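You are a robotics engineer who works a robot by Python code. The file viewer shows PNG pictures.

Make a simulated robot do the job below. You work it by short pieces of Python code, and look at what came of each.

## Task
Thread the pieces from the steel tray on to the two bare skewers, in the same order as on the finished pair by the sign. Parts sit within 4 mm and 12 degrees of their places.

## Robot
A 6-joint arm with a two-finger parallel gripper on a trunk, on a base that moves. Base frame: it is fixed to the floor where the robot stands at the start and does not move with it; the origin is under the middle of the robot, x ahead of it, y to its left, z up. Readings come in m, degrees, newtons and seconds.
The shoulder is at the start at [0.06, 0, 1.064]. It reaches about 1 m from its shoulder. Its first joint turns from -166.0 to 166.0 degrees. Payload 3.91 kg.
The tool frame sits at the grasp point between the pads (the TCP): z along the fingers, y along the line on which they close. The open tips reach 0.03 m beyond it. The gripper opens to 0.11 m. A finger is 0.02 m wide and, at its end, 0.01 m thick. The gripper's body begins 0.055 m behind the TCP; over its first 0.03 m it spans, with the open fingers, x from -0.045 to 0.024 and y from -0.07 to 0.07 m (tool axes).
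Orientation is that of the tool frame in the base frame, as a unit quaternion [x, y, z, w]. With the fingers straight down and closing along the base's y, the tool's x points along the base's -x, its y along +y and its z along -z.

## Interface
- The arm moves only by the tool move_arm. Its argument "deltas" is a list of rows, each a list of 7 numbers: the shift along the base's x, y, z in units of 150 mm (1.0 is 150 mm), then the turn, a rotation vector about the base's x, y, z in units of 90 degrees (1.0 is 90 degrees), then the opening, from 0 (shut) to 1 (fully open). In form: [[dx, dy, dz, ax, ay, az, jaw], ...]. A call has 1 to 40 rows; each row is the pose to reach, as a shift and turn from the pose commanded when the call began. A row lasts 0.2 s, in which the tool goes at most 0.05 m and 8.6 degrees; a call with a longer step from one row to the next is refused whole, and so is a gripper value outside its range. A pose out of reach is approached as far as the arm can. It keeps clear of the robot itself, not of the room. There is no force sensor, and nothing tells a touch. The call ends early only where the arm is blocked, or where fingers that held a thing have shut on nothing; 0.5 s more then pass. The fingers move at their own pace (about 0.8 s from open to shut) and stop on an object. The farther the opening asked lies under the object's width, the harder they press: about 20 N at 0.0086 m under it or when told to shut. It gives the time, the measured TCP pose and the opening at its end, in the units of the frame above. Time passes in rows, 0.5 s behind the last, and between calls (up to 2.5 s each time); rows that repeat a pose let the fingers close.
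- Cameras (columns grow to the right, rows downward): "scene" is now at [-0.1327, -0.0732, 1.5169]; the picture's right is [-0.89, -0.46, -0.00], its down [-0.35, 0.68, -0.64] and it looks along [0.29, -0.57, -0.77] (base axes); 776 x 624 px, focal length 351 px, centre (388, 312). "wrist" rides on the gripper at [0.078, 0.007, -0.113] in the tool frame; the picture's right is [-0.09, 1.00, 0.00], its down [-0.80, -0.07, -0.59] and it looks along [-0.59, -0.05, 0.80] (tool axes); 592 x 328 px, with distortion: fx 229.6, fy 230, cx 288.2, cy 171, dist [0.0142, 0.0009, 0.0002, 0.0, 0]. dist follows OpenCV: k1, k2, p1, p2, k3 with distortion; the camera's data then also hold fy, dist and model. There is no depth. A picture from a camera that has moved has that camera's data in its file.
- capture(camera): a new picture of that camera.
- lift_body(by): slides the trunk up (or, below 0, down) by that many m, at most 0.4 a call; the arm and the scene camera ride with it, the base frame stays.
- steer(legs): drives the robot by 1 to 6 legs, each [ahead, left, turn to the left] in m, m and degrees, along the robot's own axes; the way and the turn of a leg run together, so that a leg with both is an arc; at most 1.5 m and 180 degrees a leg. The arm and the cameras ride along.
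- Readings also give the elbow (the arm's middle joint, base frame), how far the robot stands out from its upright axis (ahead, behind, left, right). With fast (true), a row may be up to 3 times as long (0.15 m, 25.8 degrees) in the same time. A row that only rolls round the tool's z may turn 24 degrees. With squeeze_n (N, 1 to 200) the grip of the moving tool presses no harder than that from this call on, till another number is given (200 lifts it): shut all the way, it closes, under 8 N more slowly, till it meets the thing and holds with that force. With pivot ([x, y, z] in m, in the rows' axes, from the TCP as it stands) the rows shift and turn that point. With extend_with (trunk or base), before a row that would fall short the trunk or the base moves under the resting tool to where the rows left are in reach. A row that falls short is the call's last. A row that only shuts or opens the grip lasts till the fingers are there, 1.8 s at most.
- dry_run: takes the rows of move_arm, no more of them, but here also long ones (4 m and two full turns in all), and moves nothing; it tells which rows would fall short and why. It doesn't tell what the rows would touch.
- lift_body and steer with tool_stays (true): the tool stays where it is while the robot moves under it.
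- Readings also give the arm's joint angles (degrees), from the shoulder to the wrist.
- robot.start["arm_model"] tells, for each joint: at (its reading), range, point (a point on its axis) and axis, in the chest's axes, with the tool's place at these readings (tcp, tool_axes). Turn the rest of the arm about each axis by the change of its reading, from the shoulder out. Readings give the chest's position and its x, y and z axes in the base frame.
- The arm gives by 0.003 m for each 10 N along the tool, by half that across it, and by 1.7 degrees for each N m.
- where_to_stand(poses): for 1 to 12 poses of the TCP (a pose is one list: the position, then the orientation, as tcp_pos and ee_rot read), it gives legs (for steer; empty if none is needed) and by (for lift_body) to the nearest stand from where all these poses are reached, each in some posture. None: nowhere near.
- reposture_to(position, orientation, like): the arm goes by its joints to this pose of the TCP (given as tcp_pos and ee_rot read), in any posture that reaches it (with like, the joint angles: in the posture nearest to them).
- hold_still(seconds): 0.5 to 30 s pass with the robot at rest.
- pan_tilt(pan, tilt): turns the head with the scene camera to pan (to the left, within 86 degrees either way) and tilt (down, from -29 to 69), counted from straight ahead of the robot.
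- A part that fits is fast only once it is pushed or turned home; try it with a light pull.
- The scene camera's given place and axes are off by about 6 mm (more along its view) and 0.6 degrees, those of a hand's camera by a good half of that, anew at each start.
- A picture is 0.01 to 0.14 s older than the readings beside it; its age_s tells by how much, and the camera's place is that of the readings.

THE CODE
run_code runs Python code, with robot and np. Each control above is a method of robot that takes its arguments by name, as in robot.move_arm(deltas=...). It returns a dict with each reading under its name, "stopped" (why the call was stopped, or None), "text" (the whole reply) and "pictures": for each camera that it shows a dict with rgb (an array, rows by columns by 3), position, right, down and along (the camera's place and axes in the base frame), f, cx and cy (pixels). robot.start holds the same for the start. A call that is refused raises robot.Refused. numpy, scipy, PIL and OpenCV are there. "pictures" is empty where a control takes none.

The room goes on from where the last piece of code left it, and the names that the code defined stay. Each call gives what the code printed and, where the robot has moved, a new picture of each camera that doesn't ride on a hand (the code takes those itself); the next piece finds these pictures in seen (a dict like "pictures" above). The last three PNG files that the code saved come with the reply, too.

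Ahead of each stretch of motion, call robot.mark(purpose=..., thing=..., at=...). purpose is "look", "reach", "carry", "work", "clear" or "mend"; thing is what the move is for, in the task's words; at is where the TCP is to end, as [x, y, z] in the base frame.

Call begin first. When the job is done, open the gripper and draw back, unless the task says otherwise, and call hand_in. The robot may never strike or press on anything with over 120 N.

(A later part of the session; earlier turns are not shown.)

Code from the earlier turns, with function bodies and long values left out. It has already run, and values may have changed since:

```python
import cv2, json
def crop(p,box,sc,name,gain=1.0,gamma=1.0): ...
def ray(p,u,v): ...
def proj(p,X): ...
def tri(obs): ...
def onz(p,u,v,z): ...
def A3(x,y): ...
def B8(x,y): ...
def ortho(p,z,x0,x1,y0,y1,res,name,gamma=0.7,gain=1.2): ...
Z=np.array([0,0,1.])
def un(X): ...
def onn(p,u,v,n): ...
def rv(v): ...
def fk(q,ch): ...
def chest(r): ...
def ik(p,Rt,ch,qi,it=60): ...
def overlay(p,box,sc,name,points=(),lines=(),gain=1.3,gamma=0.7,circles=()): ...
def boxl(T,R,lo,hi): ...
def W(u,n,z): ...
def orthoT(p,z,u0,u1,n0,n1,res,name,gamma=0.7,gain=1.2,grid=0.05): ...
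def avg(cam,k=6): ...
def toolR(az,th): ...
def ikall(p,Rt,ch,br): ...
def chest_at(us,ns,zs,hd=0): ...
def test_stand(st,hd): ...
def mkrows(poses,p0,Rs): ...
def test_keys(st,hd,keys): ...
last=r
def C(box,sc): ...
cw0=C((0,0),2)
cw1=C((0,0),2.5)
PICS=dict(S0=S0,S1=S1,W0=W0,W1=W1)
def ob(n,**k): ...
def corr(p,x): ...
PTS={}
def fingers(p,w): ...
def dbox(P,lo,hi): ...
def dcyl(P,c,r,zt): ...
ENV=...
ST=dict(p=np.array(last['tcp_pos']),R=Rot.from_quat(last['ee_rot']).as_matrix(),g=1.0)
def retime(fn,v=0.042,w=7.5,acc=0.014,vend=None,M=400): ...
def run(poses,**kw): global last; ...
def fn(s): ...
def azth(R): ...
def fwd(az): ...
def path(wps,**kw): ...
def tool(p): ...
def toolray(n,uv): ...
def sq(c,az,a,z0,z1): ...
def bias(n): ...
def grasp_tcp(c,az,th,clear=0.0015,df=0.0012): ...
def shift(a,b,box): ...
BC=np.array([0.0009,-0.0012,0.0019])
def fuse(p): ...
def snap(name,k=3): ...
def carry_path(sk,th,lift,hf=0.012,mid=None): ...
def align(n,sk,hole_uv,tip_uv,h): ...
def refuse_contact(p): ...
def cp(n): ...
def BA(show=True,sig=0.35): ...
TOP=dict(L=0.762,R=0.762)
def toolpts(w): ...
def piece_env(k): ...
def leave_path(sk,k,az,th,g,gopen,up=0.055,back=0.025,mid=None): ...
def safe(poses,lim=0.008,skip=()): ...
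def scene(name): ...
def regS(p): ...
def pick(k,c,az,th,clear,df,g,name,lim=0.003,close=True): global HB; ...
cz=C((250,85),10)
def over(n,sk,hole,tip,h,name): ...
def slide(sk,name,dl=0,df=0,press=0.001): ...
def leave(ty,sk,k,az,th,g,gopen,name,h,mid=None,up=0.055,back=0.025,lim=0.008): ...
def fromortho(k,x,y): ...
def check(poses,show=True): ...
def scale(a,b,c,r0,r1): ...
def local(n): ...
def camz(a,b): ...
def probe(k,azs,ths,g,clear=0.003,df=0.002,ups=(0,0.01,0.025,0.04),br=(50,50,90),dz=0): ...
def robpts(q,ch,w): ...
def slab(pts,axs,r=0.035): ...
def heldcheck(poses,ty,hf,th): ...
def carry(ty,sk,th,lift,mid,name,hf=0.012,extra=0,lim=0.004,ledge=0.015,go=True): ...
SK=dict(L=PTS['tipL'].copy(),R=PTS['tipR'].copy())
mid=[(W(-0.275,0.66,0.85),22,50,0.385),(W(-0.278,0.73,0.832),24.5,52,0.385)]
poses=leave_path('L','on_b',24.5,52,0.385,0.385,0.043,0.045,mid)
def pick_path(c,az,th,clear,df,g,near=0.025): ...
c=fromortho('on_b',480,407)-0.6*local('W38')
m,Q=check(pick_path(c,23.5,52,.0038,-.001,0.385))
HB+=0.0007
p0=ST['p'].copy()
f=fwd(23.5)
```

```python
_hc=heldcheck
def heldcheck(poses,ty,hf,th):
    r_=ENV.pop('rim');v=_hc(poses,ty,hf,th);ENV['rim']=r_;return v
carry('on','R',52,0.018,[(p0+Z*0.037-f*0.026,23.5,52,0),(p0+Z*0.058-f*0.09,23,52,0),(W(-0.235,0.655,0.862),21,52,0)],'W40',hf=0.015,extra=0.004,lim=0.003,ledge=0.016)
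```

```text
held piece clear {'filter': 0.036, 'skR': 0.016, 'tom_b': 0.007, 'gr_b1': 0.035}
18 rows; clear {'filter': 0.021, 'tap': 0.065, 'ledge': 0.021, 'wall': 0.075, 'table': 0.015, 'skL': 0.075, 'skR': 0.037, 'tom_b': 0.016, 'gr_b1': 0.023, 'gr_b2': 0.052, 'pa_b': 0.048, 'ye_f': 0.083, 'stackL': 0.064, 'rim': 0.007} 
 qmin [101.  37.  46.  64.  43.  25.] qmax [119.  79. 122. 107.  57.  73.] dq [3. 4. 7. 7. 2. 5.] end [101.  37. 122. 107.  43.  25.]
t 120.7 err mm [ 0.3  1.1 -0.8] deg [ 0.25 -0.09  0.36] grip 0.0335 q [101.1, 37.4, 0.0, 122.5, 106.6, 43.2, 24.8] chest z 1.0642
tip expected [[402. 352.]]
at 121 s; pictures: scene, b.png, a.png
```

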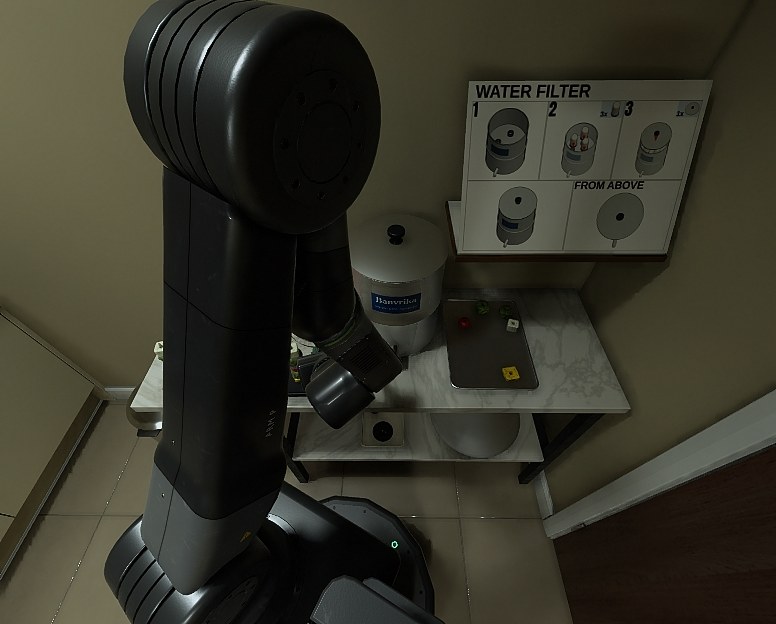

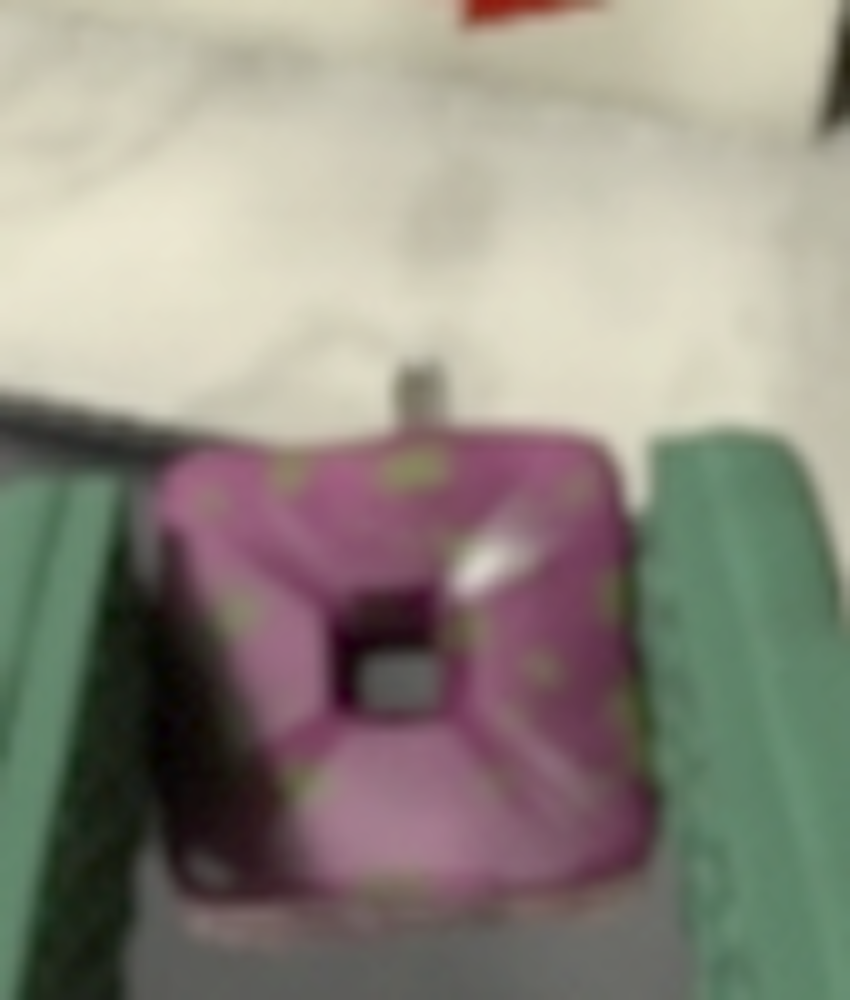

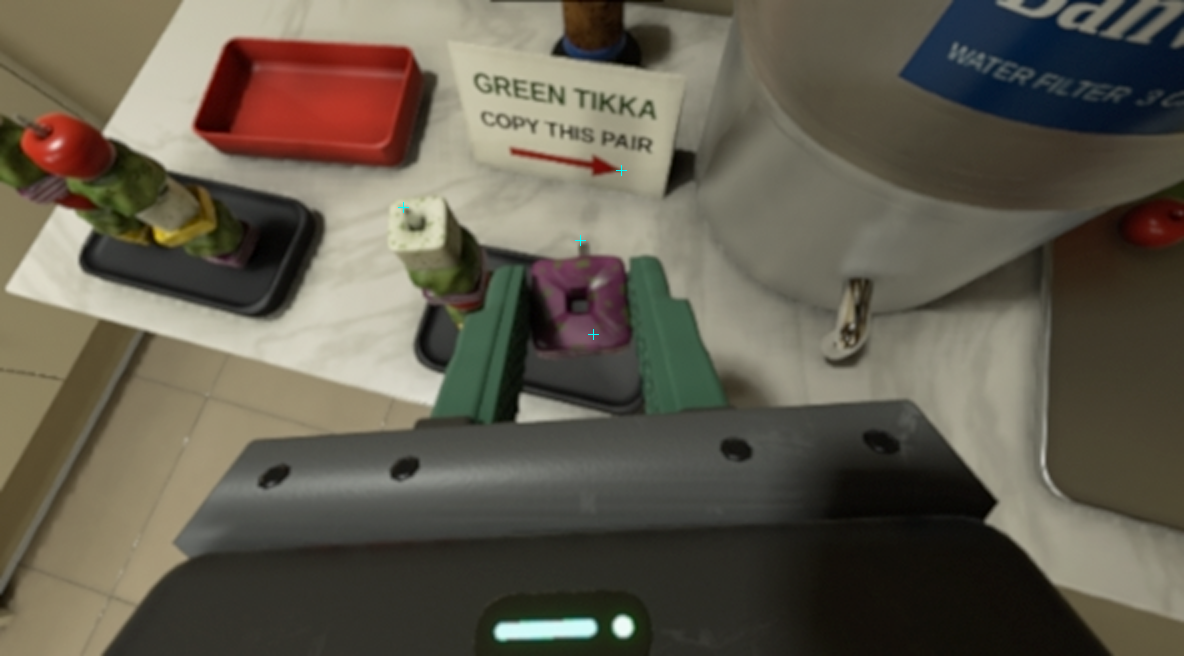

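```python
crop(PICS['W40'],(280,108,304,132),30,'a.png',1.0,2.0)
align('W40','R',cz(393,651),cz(418,354),0.012)
over('W40','R',(399,678),(418,354),0.006,'W41')
print('tip predicted',((proj(cp('W41'),SK['R'])-(250,85)+.5)*10-.5).round())
```

```text
hole f,left 16.8 -0.1 tip [0.0901 0.6314 0.8954] dev [-1.4  0.1  0. ]
hole f,left 17.0 -0.1 tip [0.0901 0.6314 0.8954] dev [-1.4  0.1  0. ]
t 122.1 err mm [ 0.2 -0.1  0.4] deg [ 0.25 -0.09  0.36] grip 0.0335 q [96.0, 39.6, 0.0, 118.7, 110.3, 41.0, 26.3] chest z 1.0642
tip should show at [[408. 723.]]
tip predicted [[383. 728.]]
at 122 s; pictures: scene, a.png, b.png
```

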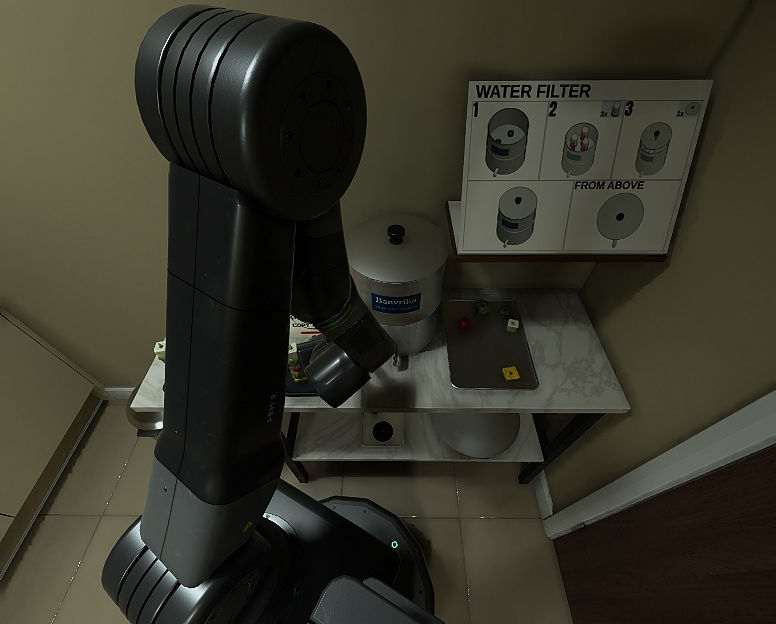

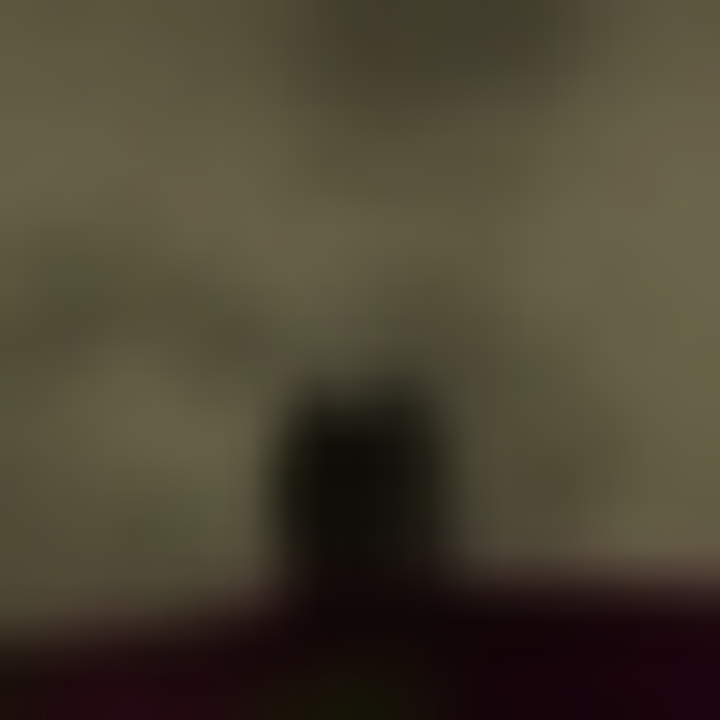

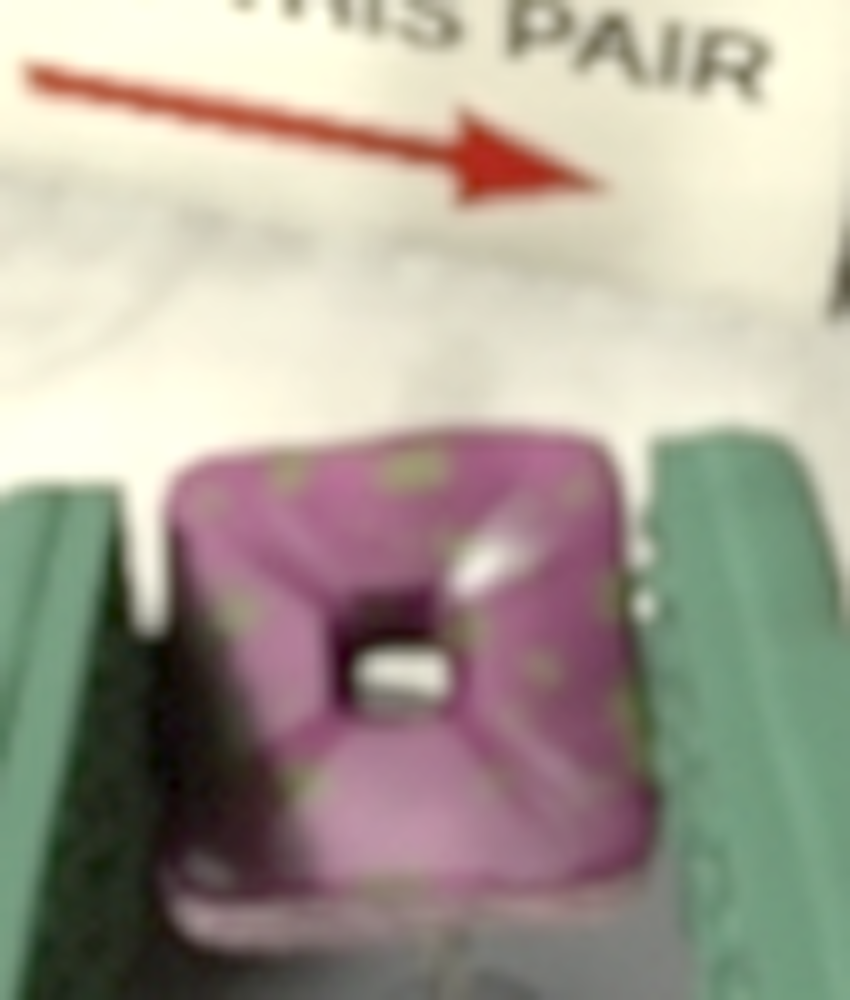

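```python
def verify(n0,n1,sk,hole,tip,h):
    # track the other skewer's tip from n0 to n1 to get the hand's true shift
    o='L' if sk=='R' else 'R';c=un(SK[o]);z=SK[o][2]-0.011
    ims=[orthoT(cp(n),z,c[0]-.011,c[0]+.011,c[1]-.011,c[1]+.011,.0001,None,1,1,grid=0) for n in(n0,n1)]
    f=lambda im:cv2.cvtColor(im,cv2.COLOR_RGB2GRAY).astype(np.float32)
    M=np.eye(2,3,dtype=np.float32);cc,M=cv2.findTransformECC(f(ims[0]),f(ims[1]),M,cv2.MOTION_TRANSLATION)
    d=W(-M[0,2]*1e-4,-M[1,2]*1e-4,0)
    T=onz(cp(n0),*cz(*tip),SK[sk][2])+d;t,R=tool(PICS[n1]);H=onz(cp(n1),*cz(*hole),t[2]-HB+h);az=azth(ST['R'])[0]
    print('tip - hole: ahead',round((T-H)@fwd(az)*1e3,2),'left',round((T-H)@np.cross(Z,fwd(az))*1e3,2),'mm; match',round(cc,3))
    overlay(cp(n1),(260,130,330,205),12,'a.png',lines=[[H,np.r_[H[:2],0.762]]],gain=1.6,gamma=.6)
verify('W40','W41','R',(399,678),(418,354),0.006)
```

```text
tip - hole: ahead -1.25 left 0.74 mm; match 0.963
at 122 s; pictures: a.png
```

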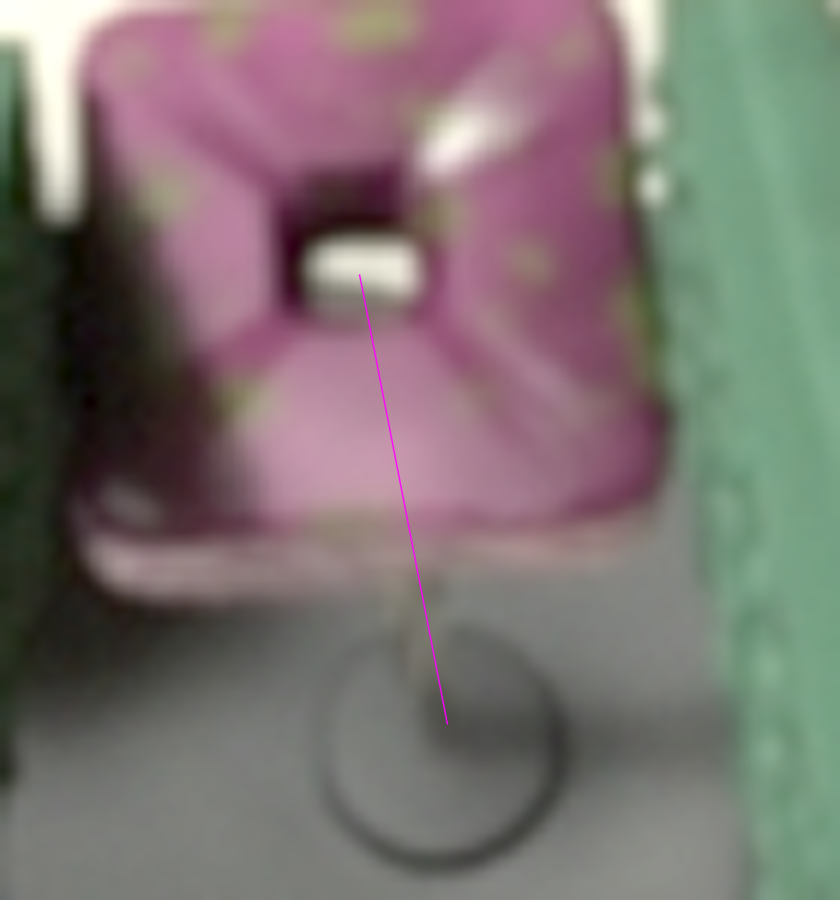

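```python
slide('R','W42',dl=0.0006,df=-0.0011,press=0.001)
```

```text
16 rows; clear {'filter': 0.088, 'tap': 0.075, 'table': 0.023, 'sign': 0.101, 'skL': 0.053, 'skR': 0.009, 'stackL': 0.033, 'stackR': 0.003} 
 qmin [ 96.  40. 114. 110.  41.  -3.] qmax [100.  68. 119. 127.  54.  26.] dq [0. 4. 1. 2. 2. 4.] end [100.  68. 114. 127.  54.  -3.]
t 125.4 err mm [0.8 1.  2.5] deg [-0.09 -0.37  0.37] grip 0.0339 q [99.8, 68.5, 0.0, 114.5, 126.5, 54.0, -2.8] chest z 1.0644
underside z 0.7631266231285959 expected 0.762
at 125 s; pictures: scene, b.png
```

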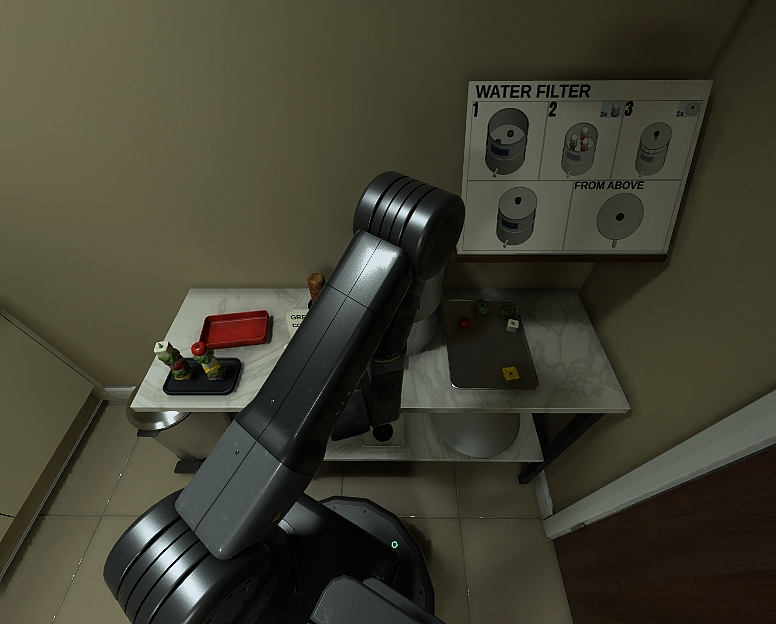

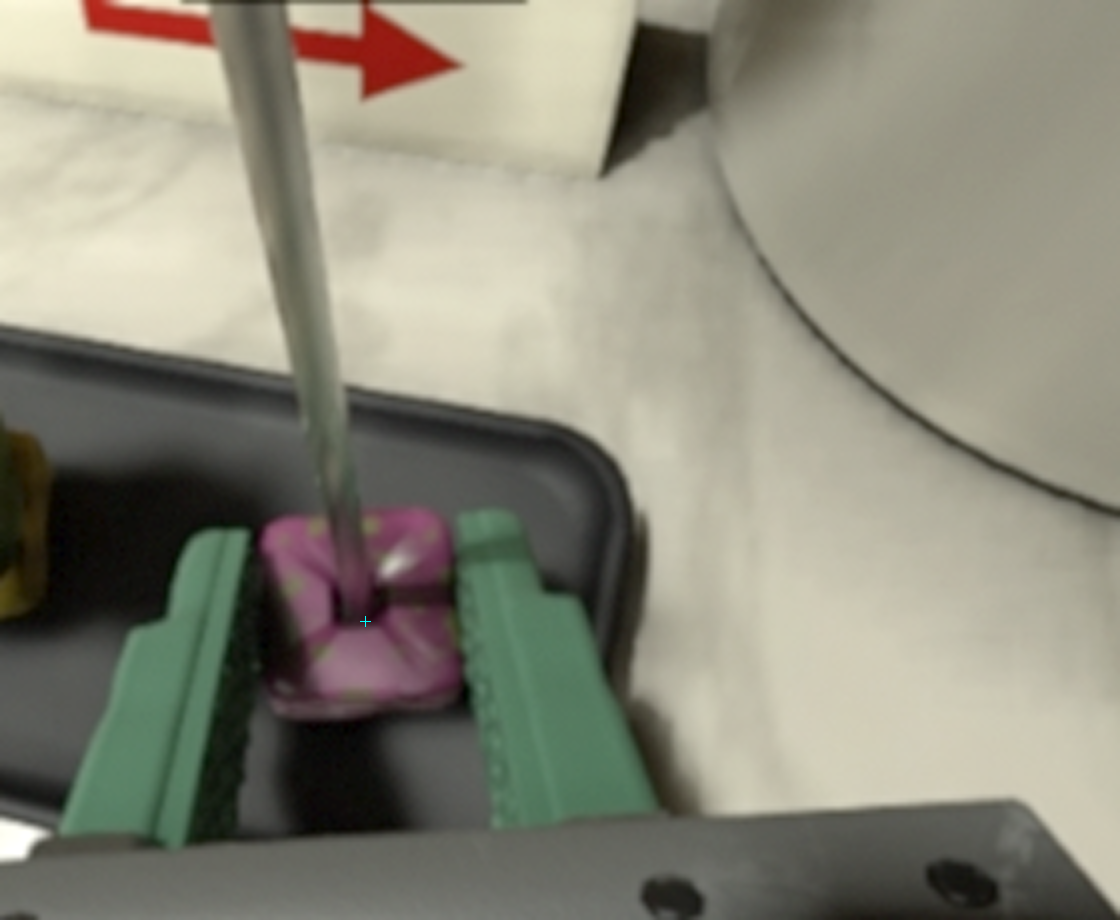

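```python
probe('gr_b1',(-12,-8,-4,0,6),(50,53),0.42,.004,0,ups=(0,0.01,0.018))
probe('gr_b2',(-5,5,15),(50,53),0.42,.004,0,ups=(0,0.01,0.018,0.035))
print(un(onz(cp('W38'),*cw0(767,281),.770)),un(onz(cp('W39'),*cw1(1063,460),.770)),un(PTS['gr_b1']))
print(un(onz(cp('W38'),*cw0(925,374),.770)),un(onz(cp('W39'),*cw1(1368,650),.770)),un(PTS['gr_b2']))
```

```text
-12 50 [104.  77.  50.  73.  23.  89.] 0.0 {'ledge': 0.0126, 'tom_b': 0.0035, 'gr_b2': 0.006, 'rim': 0.0168} -55 [-0.225  0.733  1.018] 0.0
-8 50 [105.  77.  49.  71.  27.  88.] 0.0 {'ledge': 0.0149, 'tom_b': 0.0057, 'gr_b2': 0.0054, 'rim': 0.0185} -55 [-0.234  0.731  1.017] 0.0
-4 50 [106.  78.  47.  69.  31.  87.] 0.0 {'ledge': 0.0169, 'tom_b': 0.0091, 'gr_b2': 0.0045, 'pa_b': 0.0171} -55 [-0.243  0.73   1.015] 0.0
0 50 [106.  79.  45.  67.  35.  86.] 0.0 {'ledge': 0.0187, 'tom_b': 0.0127, 'gr_b2': 0.0033, 'pa_b': 0.0123} -55 [-0.252  0.73   1.013] 0.0
6 50 [107.  80.  42.  64.  41.  85.] 0.0 {'ledge': 0.0202, 'tom_b': 0.0174, 'gr_b2': 0.0011, 'pa_b': 0.0065, 'rim': 0.0195} -38 [-0.351  0.729  1.012] 0.0
-12 53 [106.  77.  51.  83.  24.  78.] 0.0 {'ledge': 0.0212, 'tom_b': 0.0028, 'gr_b2': 0.0061, 'rim': 0.0175} -55 [-0.24   0.723  1.017] 0.0
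-8 53 [106.  78.  49.  79.  28.  79.] 0.0 {'ledge': 0.0233, 'tom_b': 0.006, 'gr_b2': 0.0053, 'rim': 0.0192} -55 [-0.247  0.722  1.015] 0.0
-4 53 [107.  78.  47.  76.  32.  80.] 0.0 {'ledge': 0.0252, 'tom_b': 0.0097, 'gr_b2': 0.0045, 'pa_b': 0.0172} -55 [-0.255  0.721  1.012] 0.0
0 53 [107.  79.  45.  73.  36.  80.] 0.0 {'ledge': 0.0267, 'tom_b': 0.0135, 'gr_b2': 0.0033, 'pa_b': 0.0119} -55 [-0.263  0.721  1.01 ] 0.0
6 53 [108.  81.  42.  69.  42.  80.] 0.0 {'ledge': 0.0285, 'tom_b': 0.0158, 'gr_b2': 0.0011, 'pa_b': 0.0036} -55 [-0.275  0.722  1.007] 0.0
-5 50 [110.  81.  39.  62.  35.  93.] 0.0 {'ledge': 0.0183, 'gr_b1': 0.0114, 'pa_b': 0.0081, 'rim': 0.004} -41 [-0.385  0.73   1.014] 0.0
5 50 [111.  84.  33.  59.  46.  90.] 0.0 {'ledge': 0.0167, 'gr_b1': 0.0107, 'pa_b': 0.0124, 'rim': 0.0039} -41 [-0.409  0.729  1.017] 0.0
15 50 [112.  87.  25.  56.  57.  88.] 0.0 {'ledge': 0.0119, 'gr_b1': 0.012, 'pa_b': 0.0141, 'rim': 0.0049} -41 [-0.432  0.732  1.02 ] 0.0
-5 53 [111.  81.  40.  69.  36.  86.] 0.0 {'ledge': 0.0286, 'gr_b1': 0.0117, 'pa_b': 0.0063, 'rim': 0.004} -52 [-0.32   0.722  1.007] 0.0
5 53 [112.  84.  33.  64.  46.  86.] 0.0 {'ledge': 0.031, 'gr_b1': 0.011, 'pa_b': 0.0101, 'rim': 0.0039} -42 [-0.416  0.723  1.003] 0.0
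15 53 [113.  88.  25.  59.  57.  85.] 0.0 {'ledge': 0.0255, 'gr_b1': 0.0126, 'pa_b': 0.0127, 'rim': 0.0049} -42 [-0.439  0.728  1.007] 0.0
[-0.3064  0.8505  0.77  ] [-0.3093  0.8513  0.77  ] [-0.3062  0.8536  0.7689]
[-0.3692  0.8341  0.77  ] [-0.3725  0.8324  0.77  ] [-0.3691  0.8349  0.7705]
at 125 s; pictures: none, as the robot has not moved
```

```python
TOP['R']=0.7625
mid=[(W(-0.32,0.66,0.85),9,53,0.43),(W(-0.372,0.74,0.832),6,53,0.43)]
poses=leave_path('R','gr_b2',6,53,0.43,0.43,0.043,0.025,mid);m,Q=check(poses,False)
if m['ledge']>0.025:
    leave('on','R','gr_b2',6,53,0.43,0.43,'W43',0.012,mid=mid,up=0.043,back=0.025)
    crop(PICS['W43'],(0,0,592,328),2,'c.png',1.2,0.6)
```

```text
20 rows; clear {'filter': 0.081, 'tap': 0.05, 'ledge': 0.041, 'table': 0.023, 'sign': 0.098, 'skL': 0.045, 'skR': 0.018, 'tom_b': 0.078, 'gr_b1': 0.042, 'gr_b2': 0.024, 'pa_b': 0.026, 'ye_f': 0.073, 'stackL': 0.025, 'stackR': -0.001, 'rim': 0.04} 
 qmin [100.  54.  39.  63.  49.  -5.] qmax [123.  78. 119. 127.  54.  84.] dq [ 5.  5.  7. 10.  2.  9.] end [114.  78.  39.  63.  49.  84.]
t 126.2 err mm [1.1 0.1 0.8] deg [0.16 0.08 0.15] grip 0.0477 q [99.7, 68.5, 0.0, 114.5, 126.8, 53.5, -3.1] chest z 1.0641
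t 130.5 err mm [0.6 1.6 1.8] deg [0.24 0.2  0.2 ] grip 0.0477 q [114.3, 78.0, 0.0, 39.8, 63.6, 48.6, 83.2] chest z 1.0647
at 130 s; pictures: scene, b.png, a.png, c.png
```

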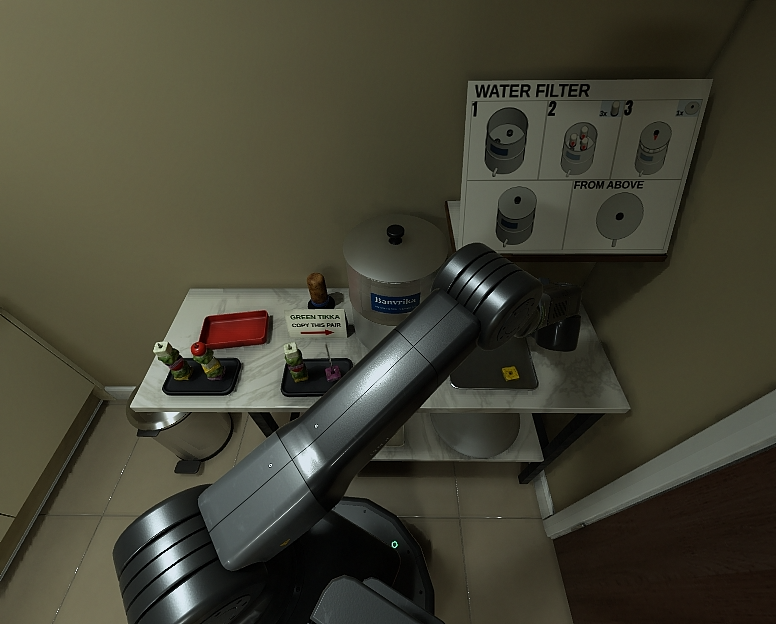

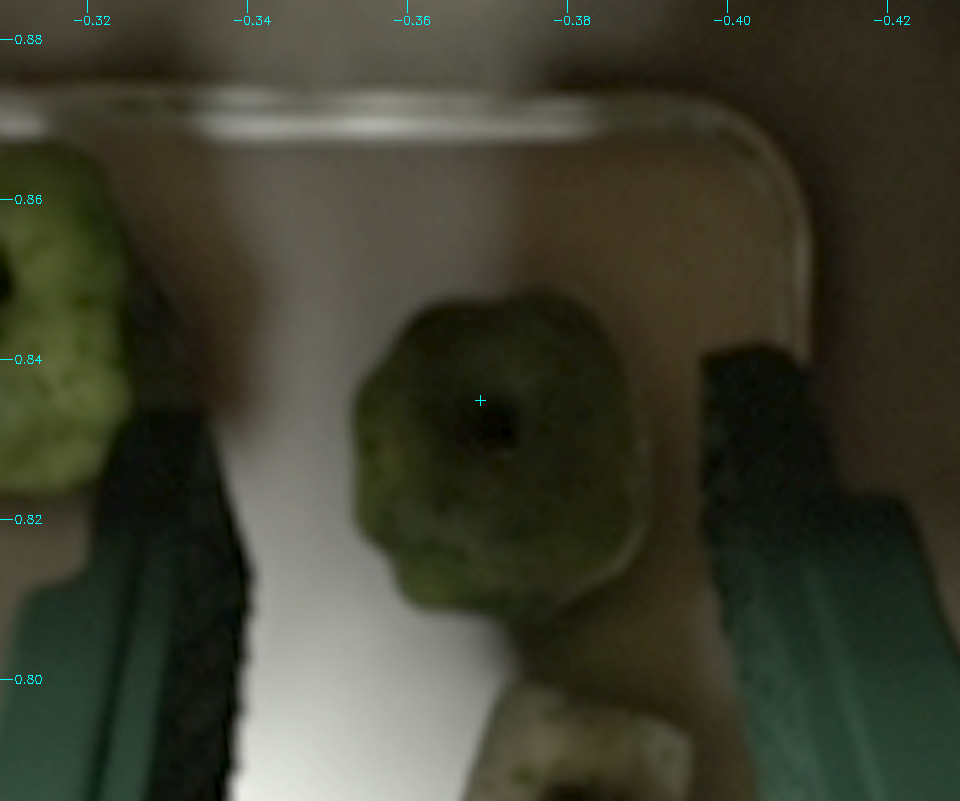

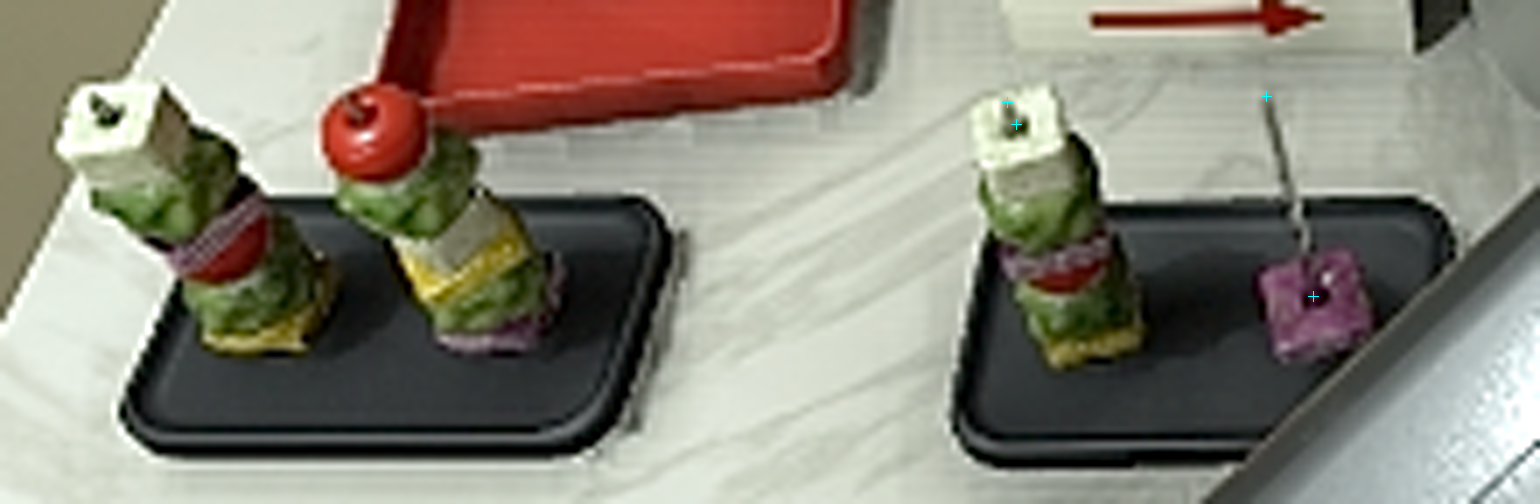

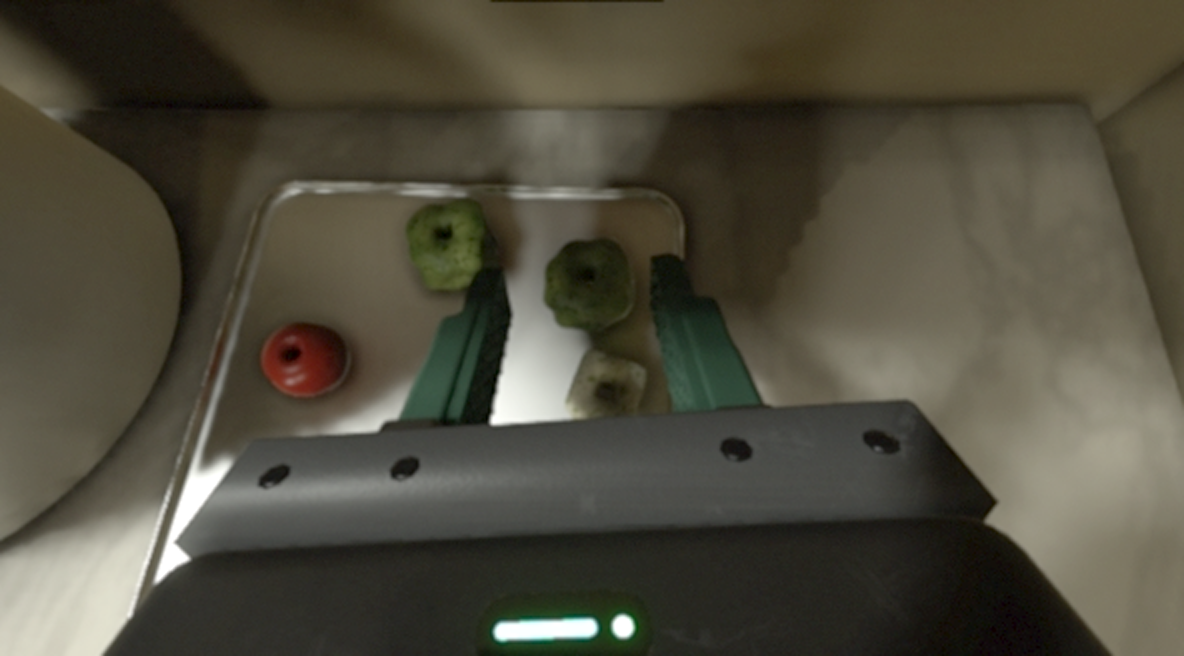

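```python
if pick('gr_b2',fromortho('gr_b2',490,420)-0.6*local('W43'),6,53,.004,-.002,0.43,'W44',lim=0.0015) and abs(last['grip_width']-0.036)<0.003:
    crop(PICS['W44'],(190,60,400,220),4,'c.png',1.6,.55)
    p0=ST['p'].copy();f=fwd(6)
    carry('gr','R',53,0.03,[(p0+Z*0.045-f*0.03,6,53,0),(W(-0.345,0.72,0.84),8,53,0),(W(-0.25,0.645,0.872),11,53,0)],'W45',hf=0.014,extra=0.012,lim=0.003,ledge=0.016)
```

```text
6 rows; clear {'ledge': 0.042, 'wall': 0.095, 'table': 0.009, 'tom_b': 0.071, 'gr_b1': 0.012, 'gr_b2': 0.004, 'pa_b': 0.011, 'ye_f': 0.063, 'rim': 0.002} 
 qmin [112.  78.  33.  63.  47.  83.] qmax [114.  84.  40.  64.  49.  85.] dq [1. 2. 2. 0. 0. 1.] end [112.  84.  33.  63.  47.  85.]
t 132.8 err mm [-0.5 -0.2  1.4] deg [ 0.28 -0.01  0.13] grip 0.0361 q [112.5, 84.1, 0.0, 32.9, 63.1, 47.6, 85.3] chest z 1.0647
held piece clear {'skR': 0.025, 'gr_b1': 0.028, 'pa_b': 0.006}
19 rows; clear {'filter': 0.063, 'tap': 0.064, 'ledge': 0.038, 'wall': 0.096, 'table': 0.016, 'skL': 0.08, 'skR': 0.042, 'tom_b': 0.073, 'gr_b1': 0.02, 'pa_b': 0.013, 'ye_f': 0.067, 'stackL': 0.068, 'rim': 0.013} 
 qmin [102.  38.  33.  63.  45.  23.] qmax [120.  84. 123. 107.  51.  86.] dq [3. 4. 8. 6. 1. 6.] end [102.  38. 123. 107.  45.  23.]
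t 137.1 err mm [1.6 2.3 1. ] deg [0.35 0.32 0.01] grip 0.0359 q [102.8, 37.9, 0.0, 123.5, 107.2, 44.8, 22.3] chest z 1.065
tip expected [[404. 284.]]
at 137 s; pictures: scene, c.png, b.png, a.png
```

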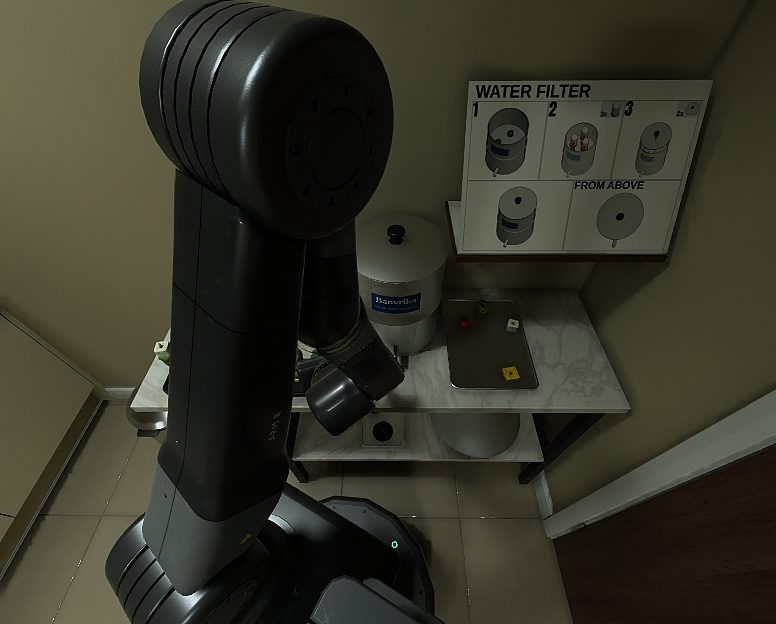

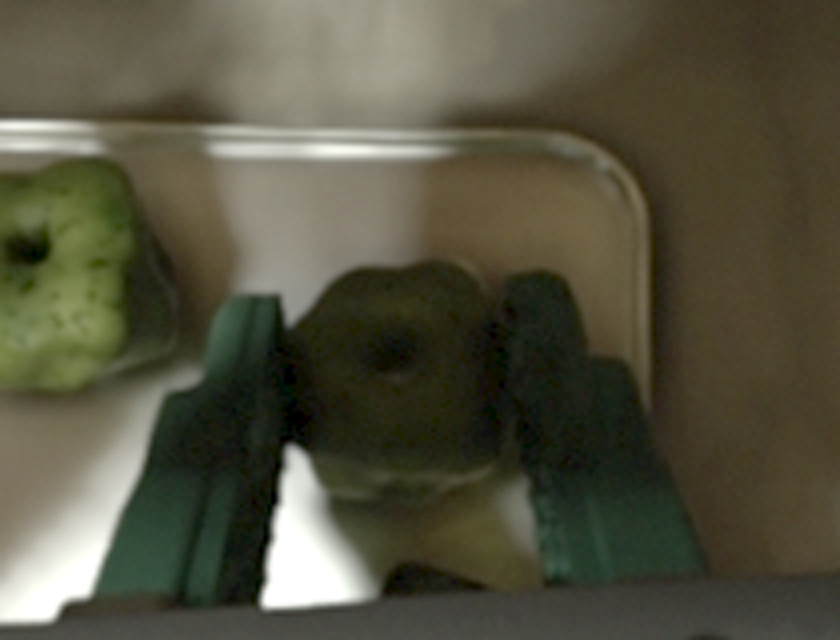

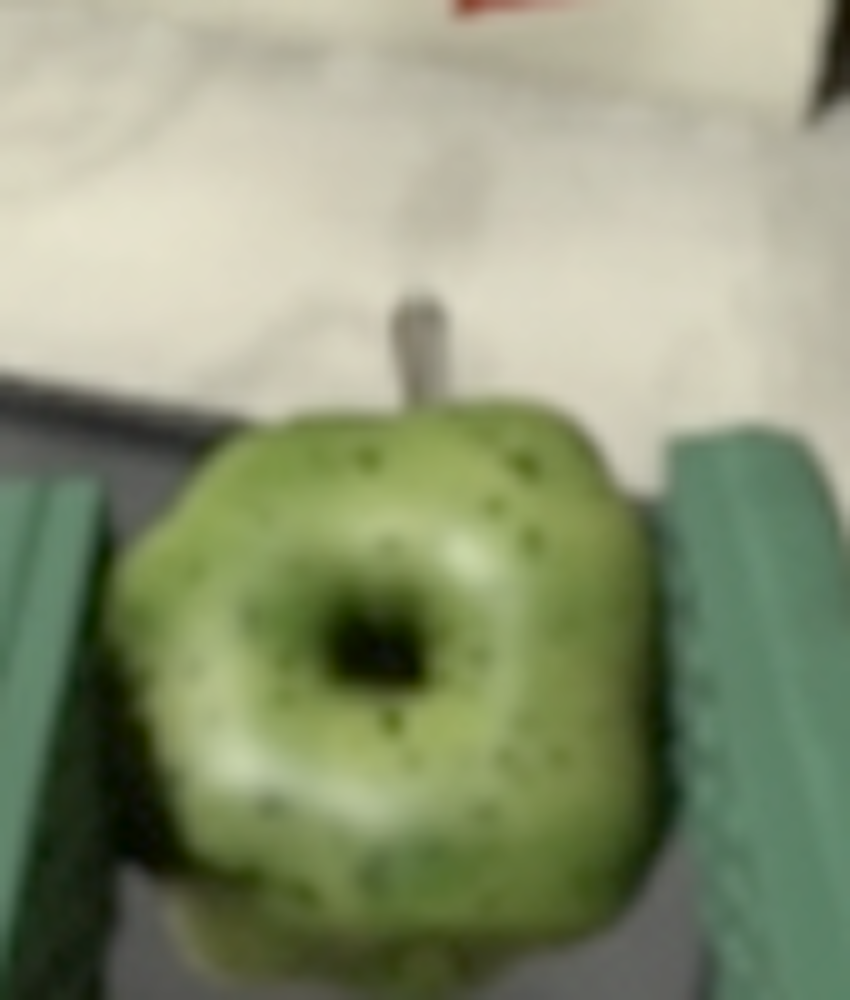

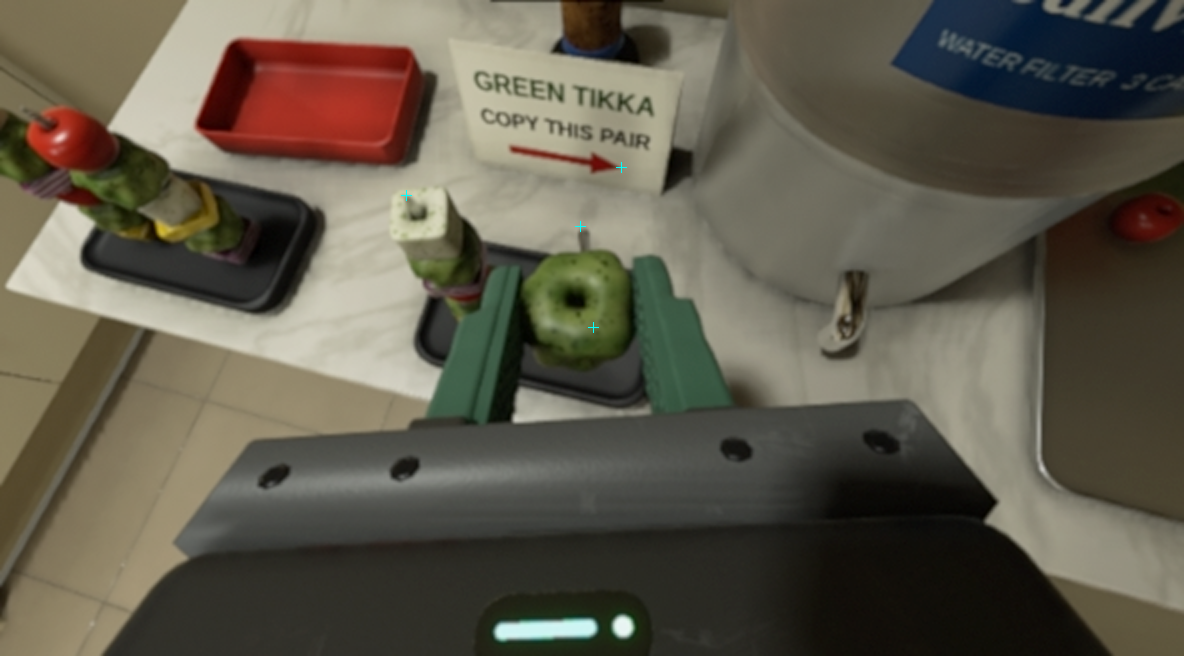

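```python
HB+=0.0005
over('W45','R',(377,635),(415,291),0.0225,'W46')
print('tip predicted',((proj(cp('W46'),SK['R'])-(250,85)+.5)*10-.5).round())
verify('W45','W46','R',(377,635),(417,288),0.0225)
print('cmd',un(ST['p']),'onion stroke had',un(PICS['W42']['pc']),un(PICS['W42']['pc']+fwd(18)*0.017))
```

```text
hole f,left 14.0 0.3 tip [0.0904 0.6308 0.8954] dev [-1.  -0.4  0. ]
t 138.7 err mm [0.5 1.3 1. ] deg [0.25 0.26 0.13] grip 0.0359 q [96.2, 40.1, 0.0, 118.9, 111.9, 41.9, 24.3] chest z 1.065
tip should show at [[403. 768.]]
tip predicted [[383. 763.]]
tip - hole: ahead -0.3 left 0.64 mm; match 0.944
cmd [0.0839 0.6175 0.9239] onion stroke had [0.0838 0.6133 0.7863] [0.0891 0.6295 0.7863]
at 139 s; pictures: scene, b.png, a.png
```

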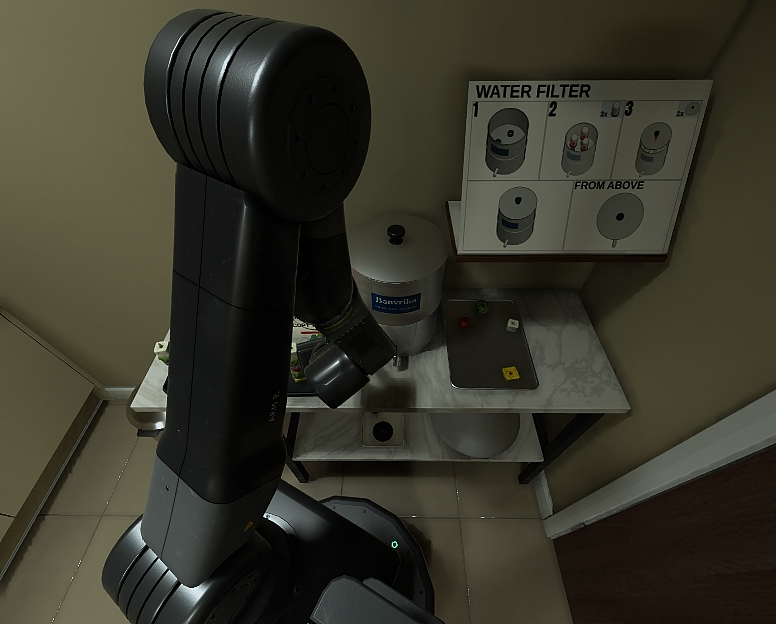

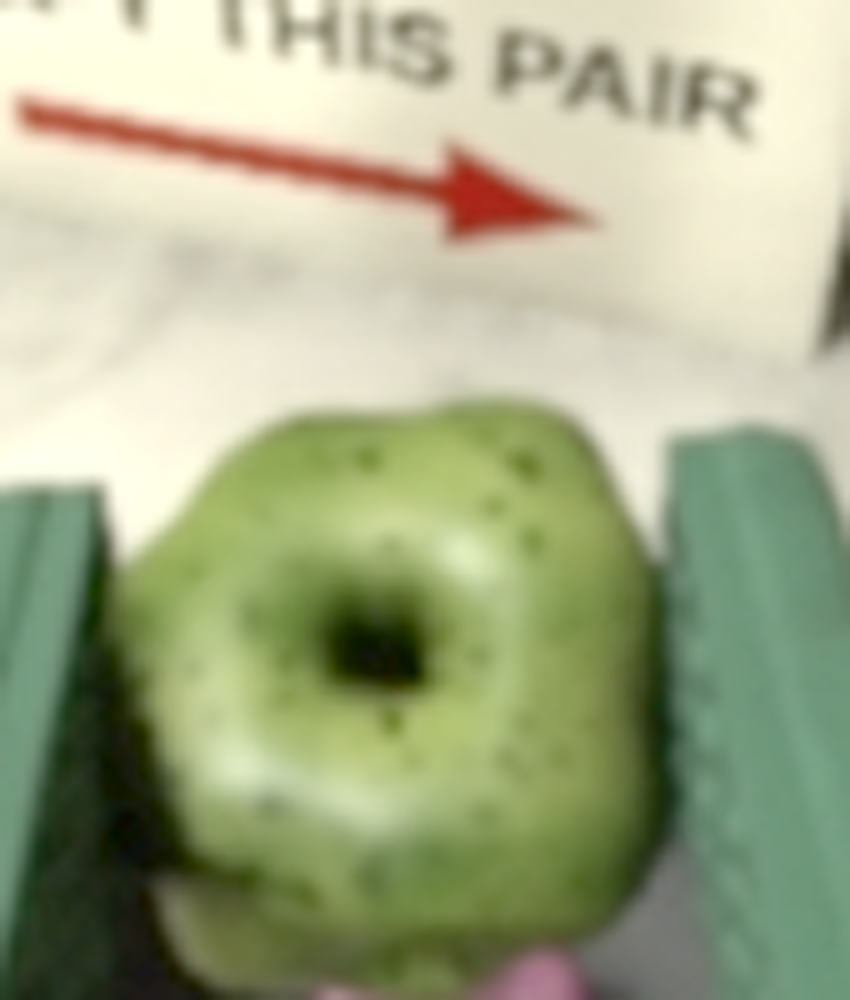

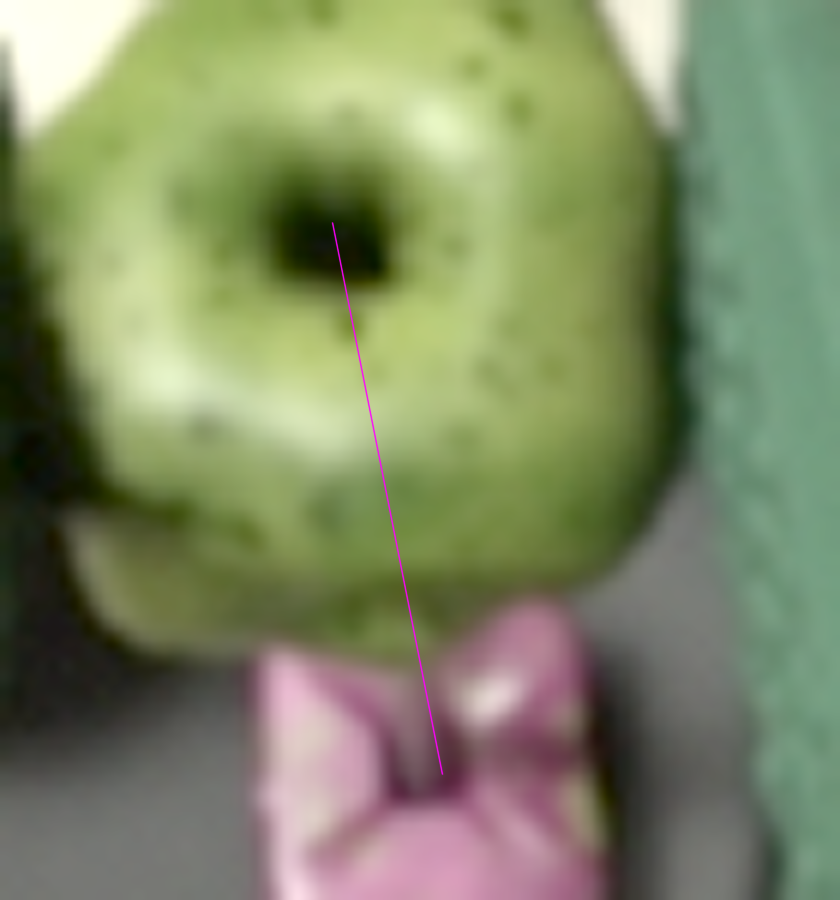

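```python
slide('R','W47',dl=0.0007,df=-0.0006,press=0.001)
```

```text
15 rows; clear {'filter': 0.086, 'tap': 0.076, 'table': 0.036, 'sign': 0.098, 'skL': 0.052, 'skR': 0.008, 'stackL': 0.032, 'stackR': 0.003} 
 qmin [ 96.  40. 115. 112.  42.  -2.] qmax [ 99.  67. 119. 127.  54.  24.] dq [0. 4. 1. 2. 2. 4.] end [ 99.  67. 115. 127.  54.  -2.]
t 141.9 err mm [0.9 1.  0.7] deg [ 0.03 -0.03  0.24] grip 0.0355 q [99.4, 66.7, 0.0, 115.0, 126.2, 54.1, -1.7] chest z 1.0652
underside z 0.7738002213700281 expected 0.7745
at 142 s; pictures: scene, b.png
```

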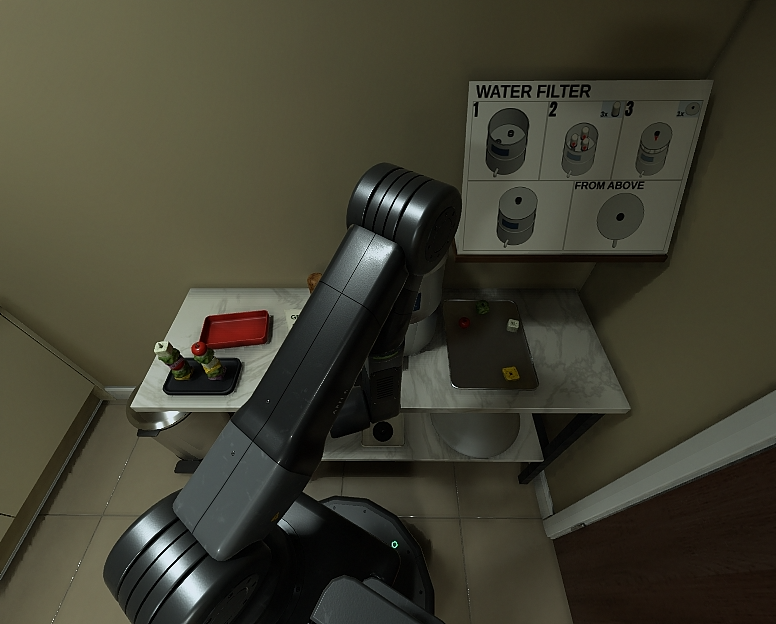

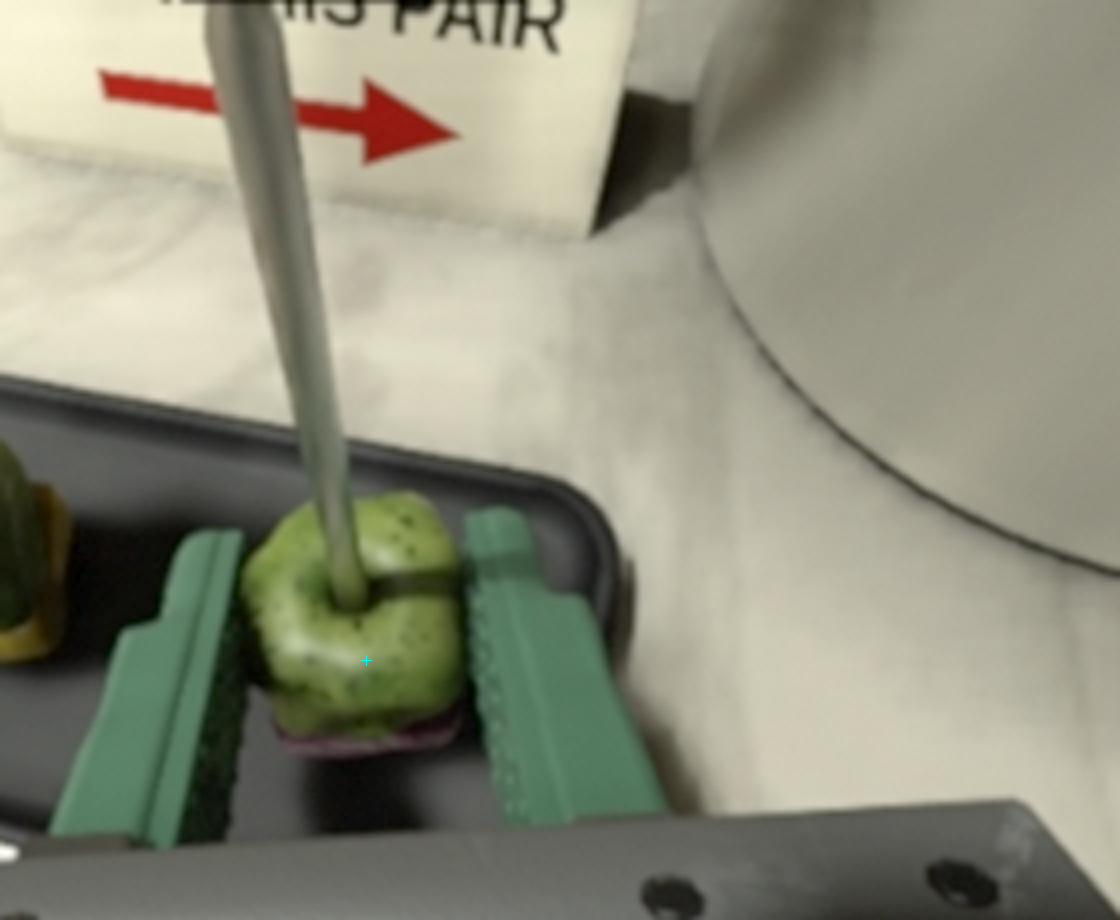

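```python
TOP['R']=0.774
leave('gr','R','ye_f',11,38,0.43,0.46,'W48',0.026)
```

```text
17 rows; clear {'filter': 0.077, 'tap': 0.049, 'table': 0.036, 'sign': 0.095, 'skL': 0.043, 'skR': 0.019, 'ye_f': 0.048, 'stackL': 0.023, 'stackR': 0.0, 'rim': 0.053} 
 qmin [99. 52. 63. 50. 44. -4.] qmax [123.  67. 119. 127.  55.  76.] dq [ 6.  4.  6.  9.  3. 10.] end [123.  65.  63.  50.  50.  76.]
t 142.7 err mm [0.1 0.2 1.4] deg [-0.17 -0.27  0.06] grip 0.0507 q [99.7, 66.9, 0.0, 114.9, 126.1, 54.3, -1.8] chest z 1.0649
t 146.4 err mm [ 1.  -0.7 -1.9] deg [-0.06 -0.17  0.1 ] grip 0.0476 q [123.4, 65.0, 0.0, 63.4, 49.7, 50.1, 75.8] chest z 1.0636
at 146 s; pictures: scene, b.png, a.png
```

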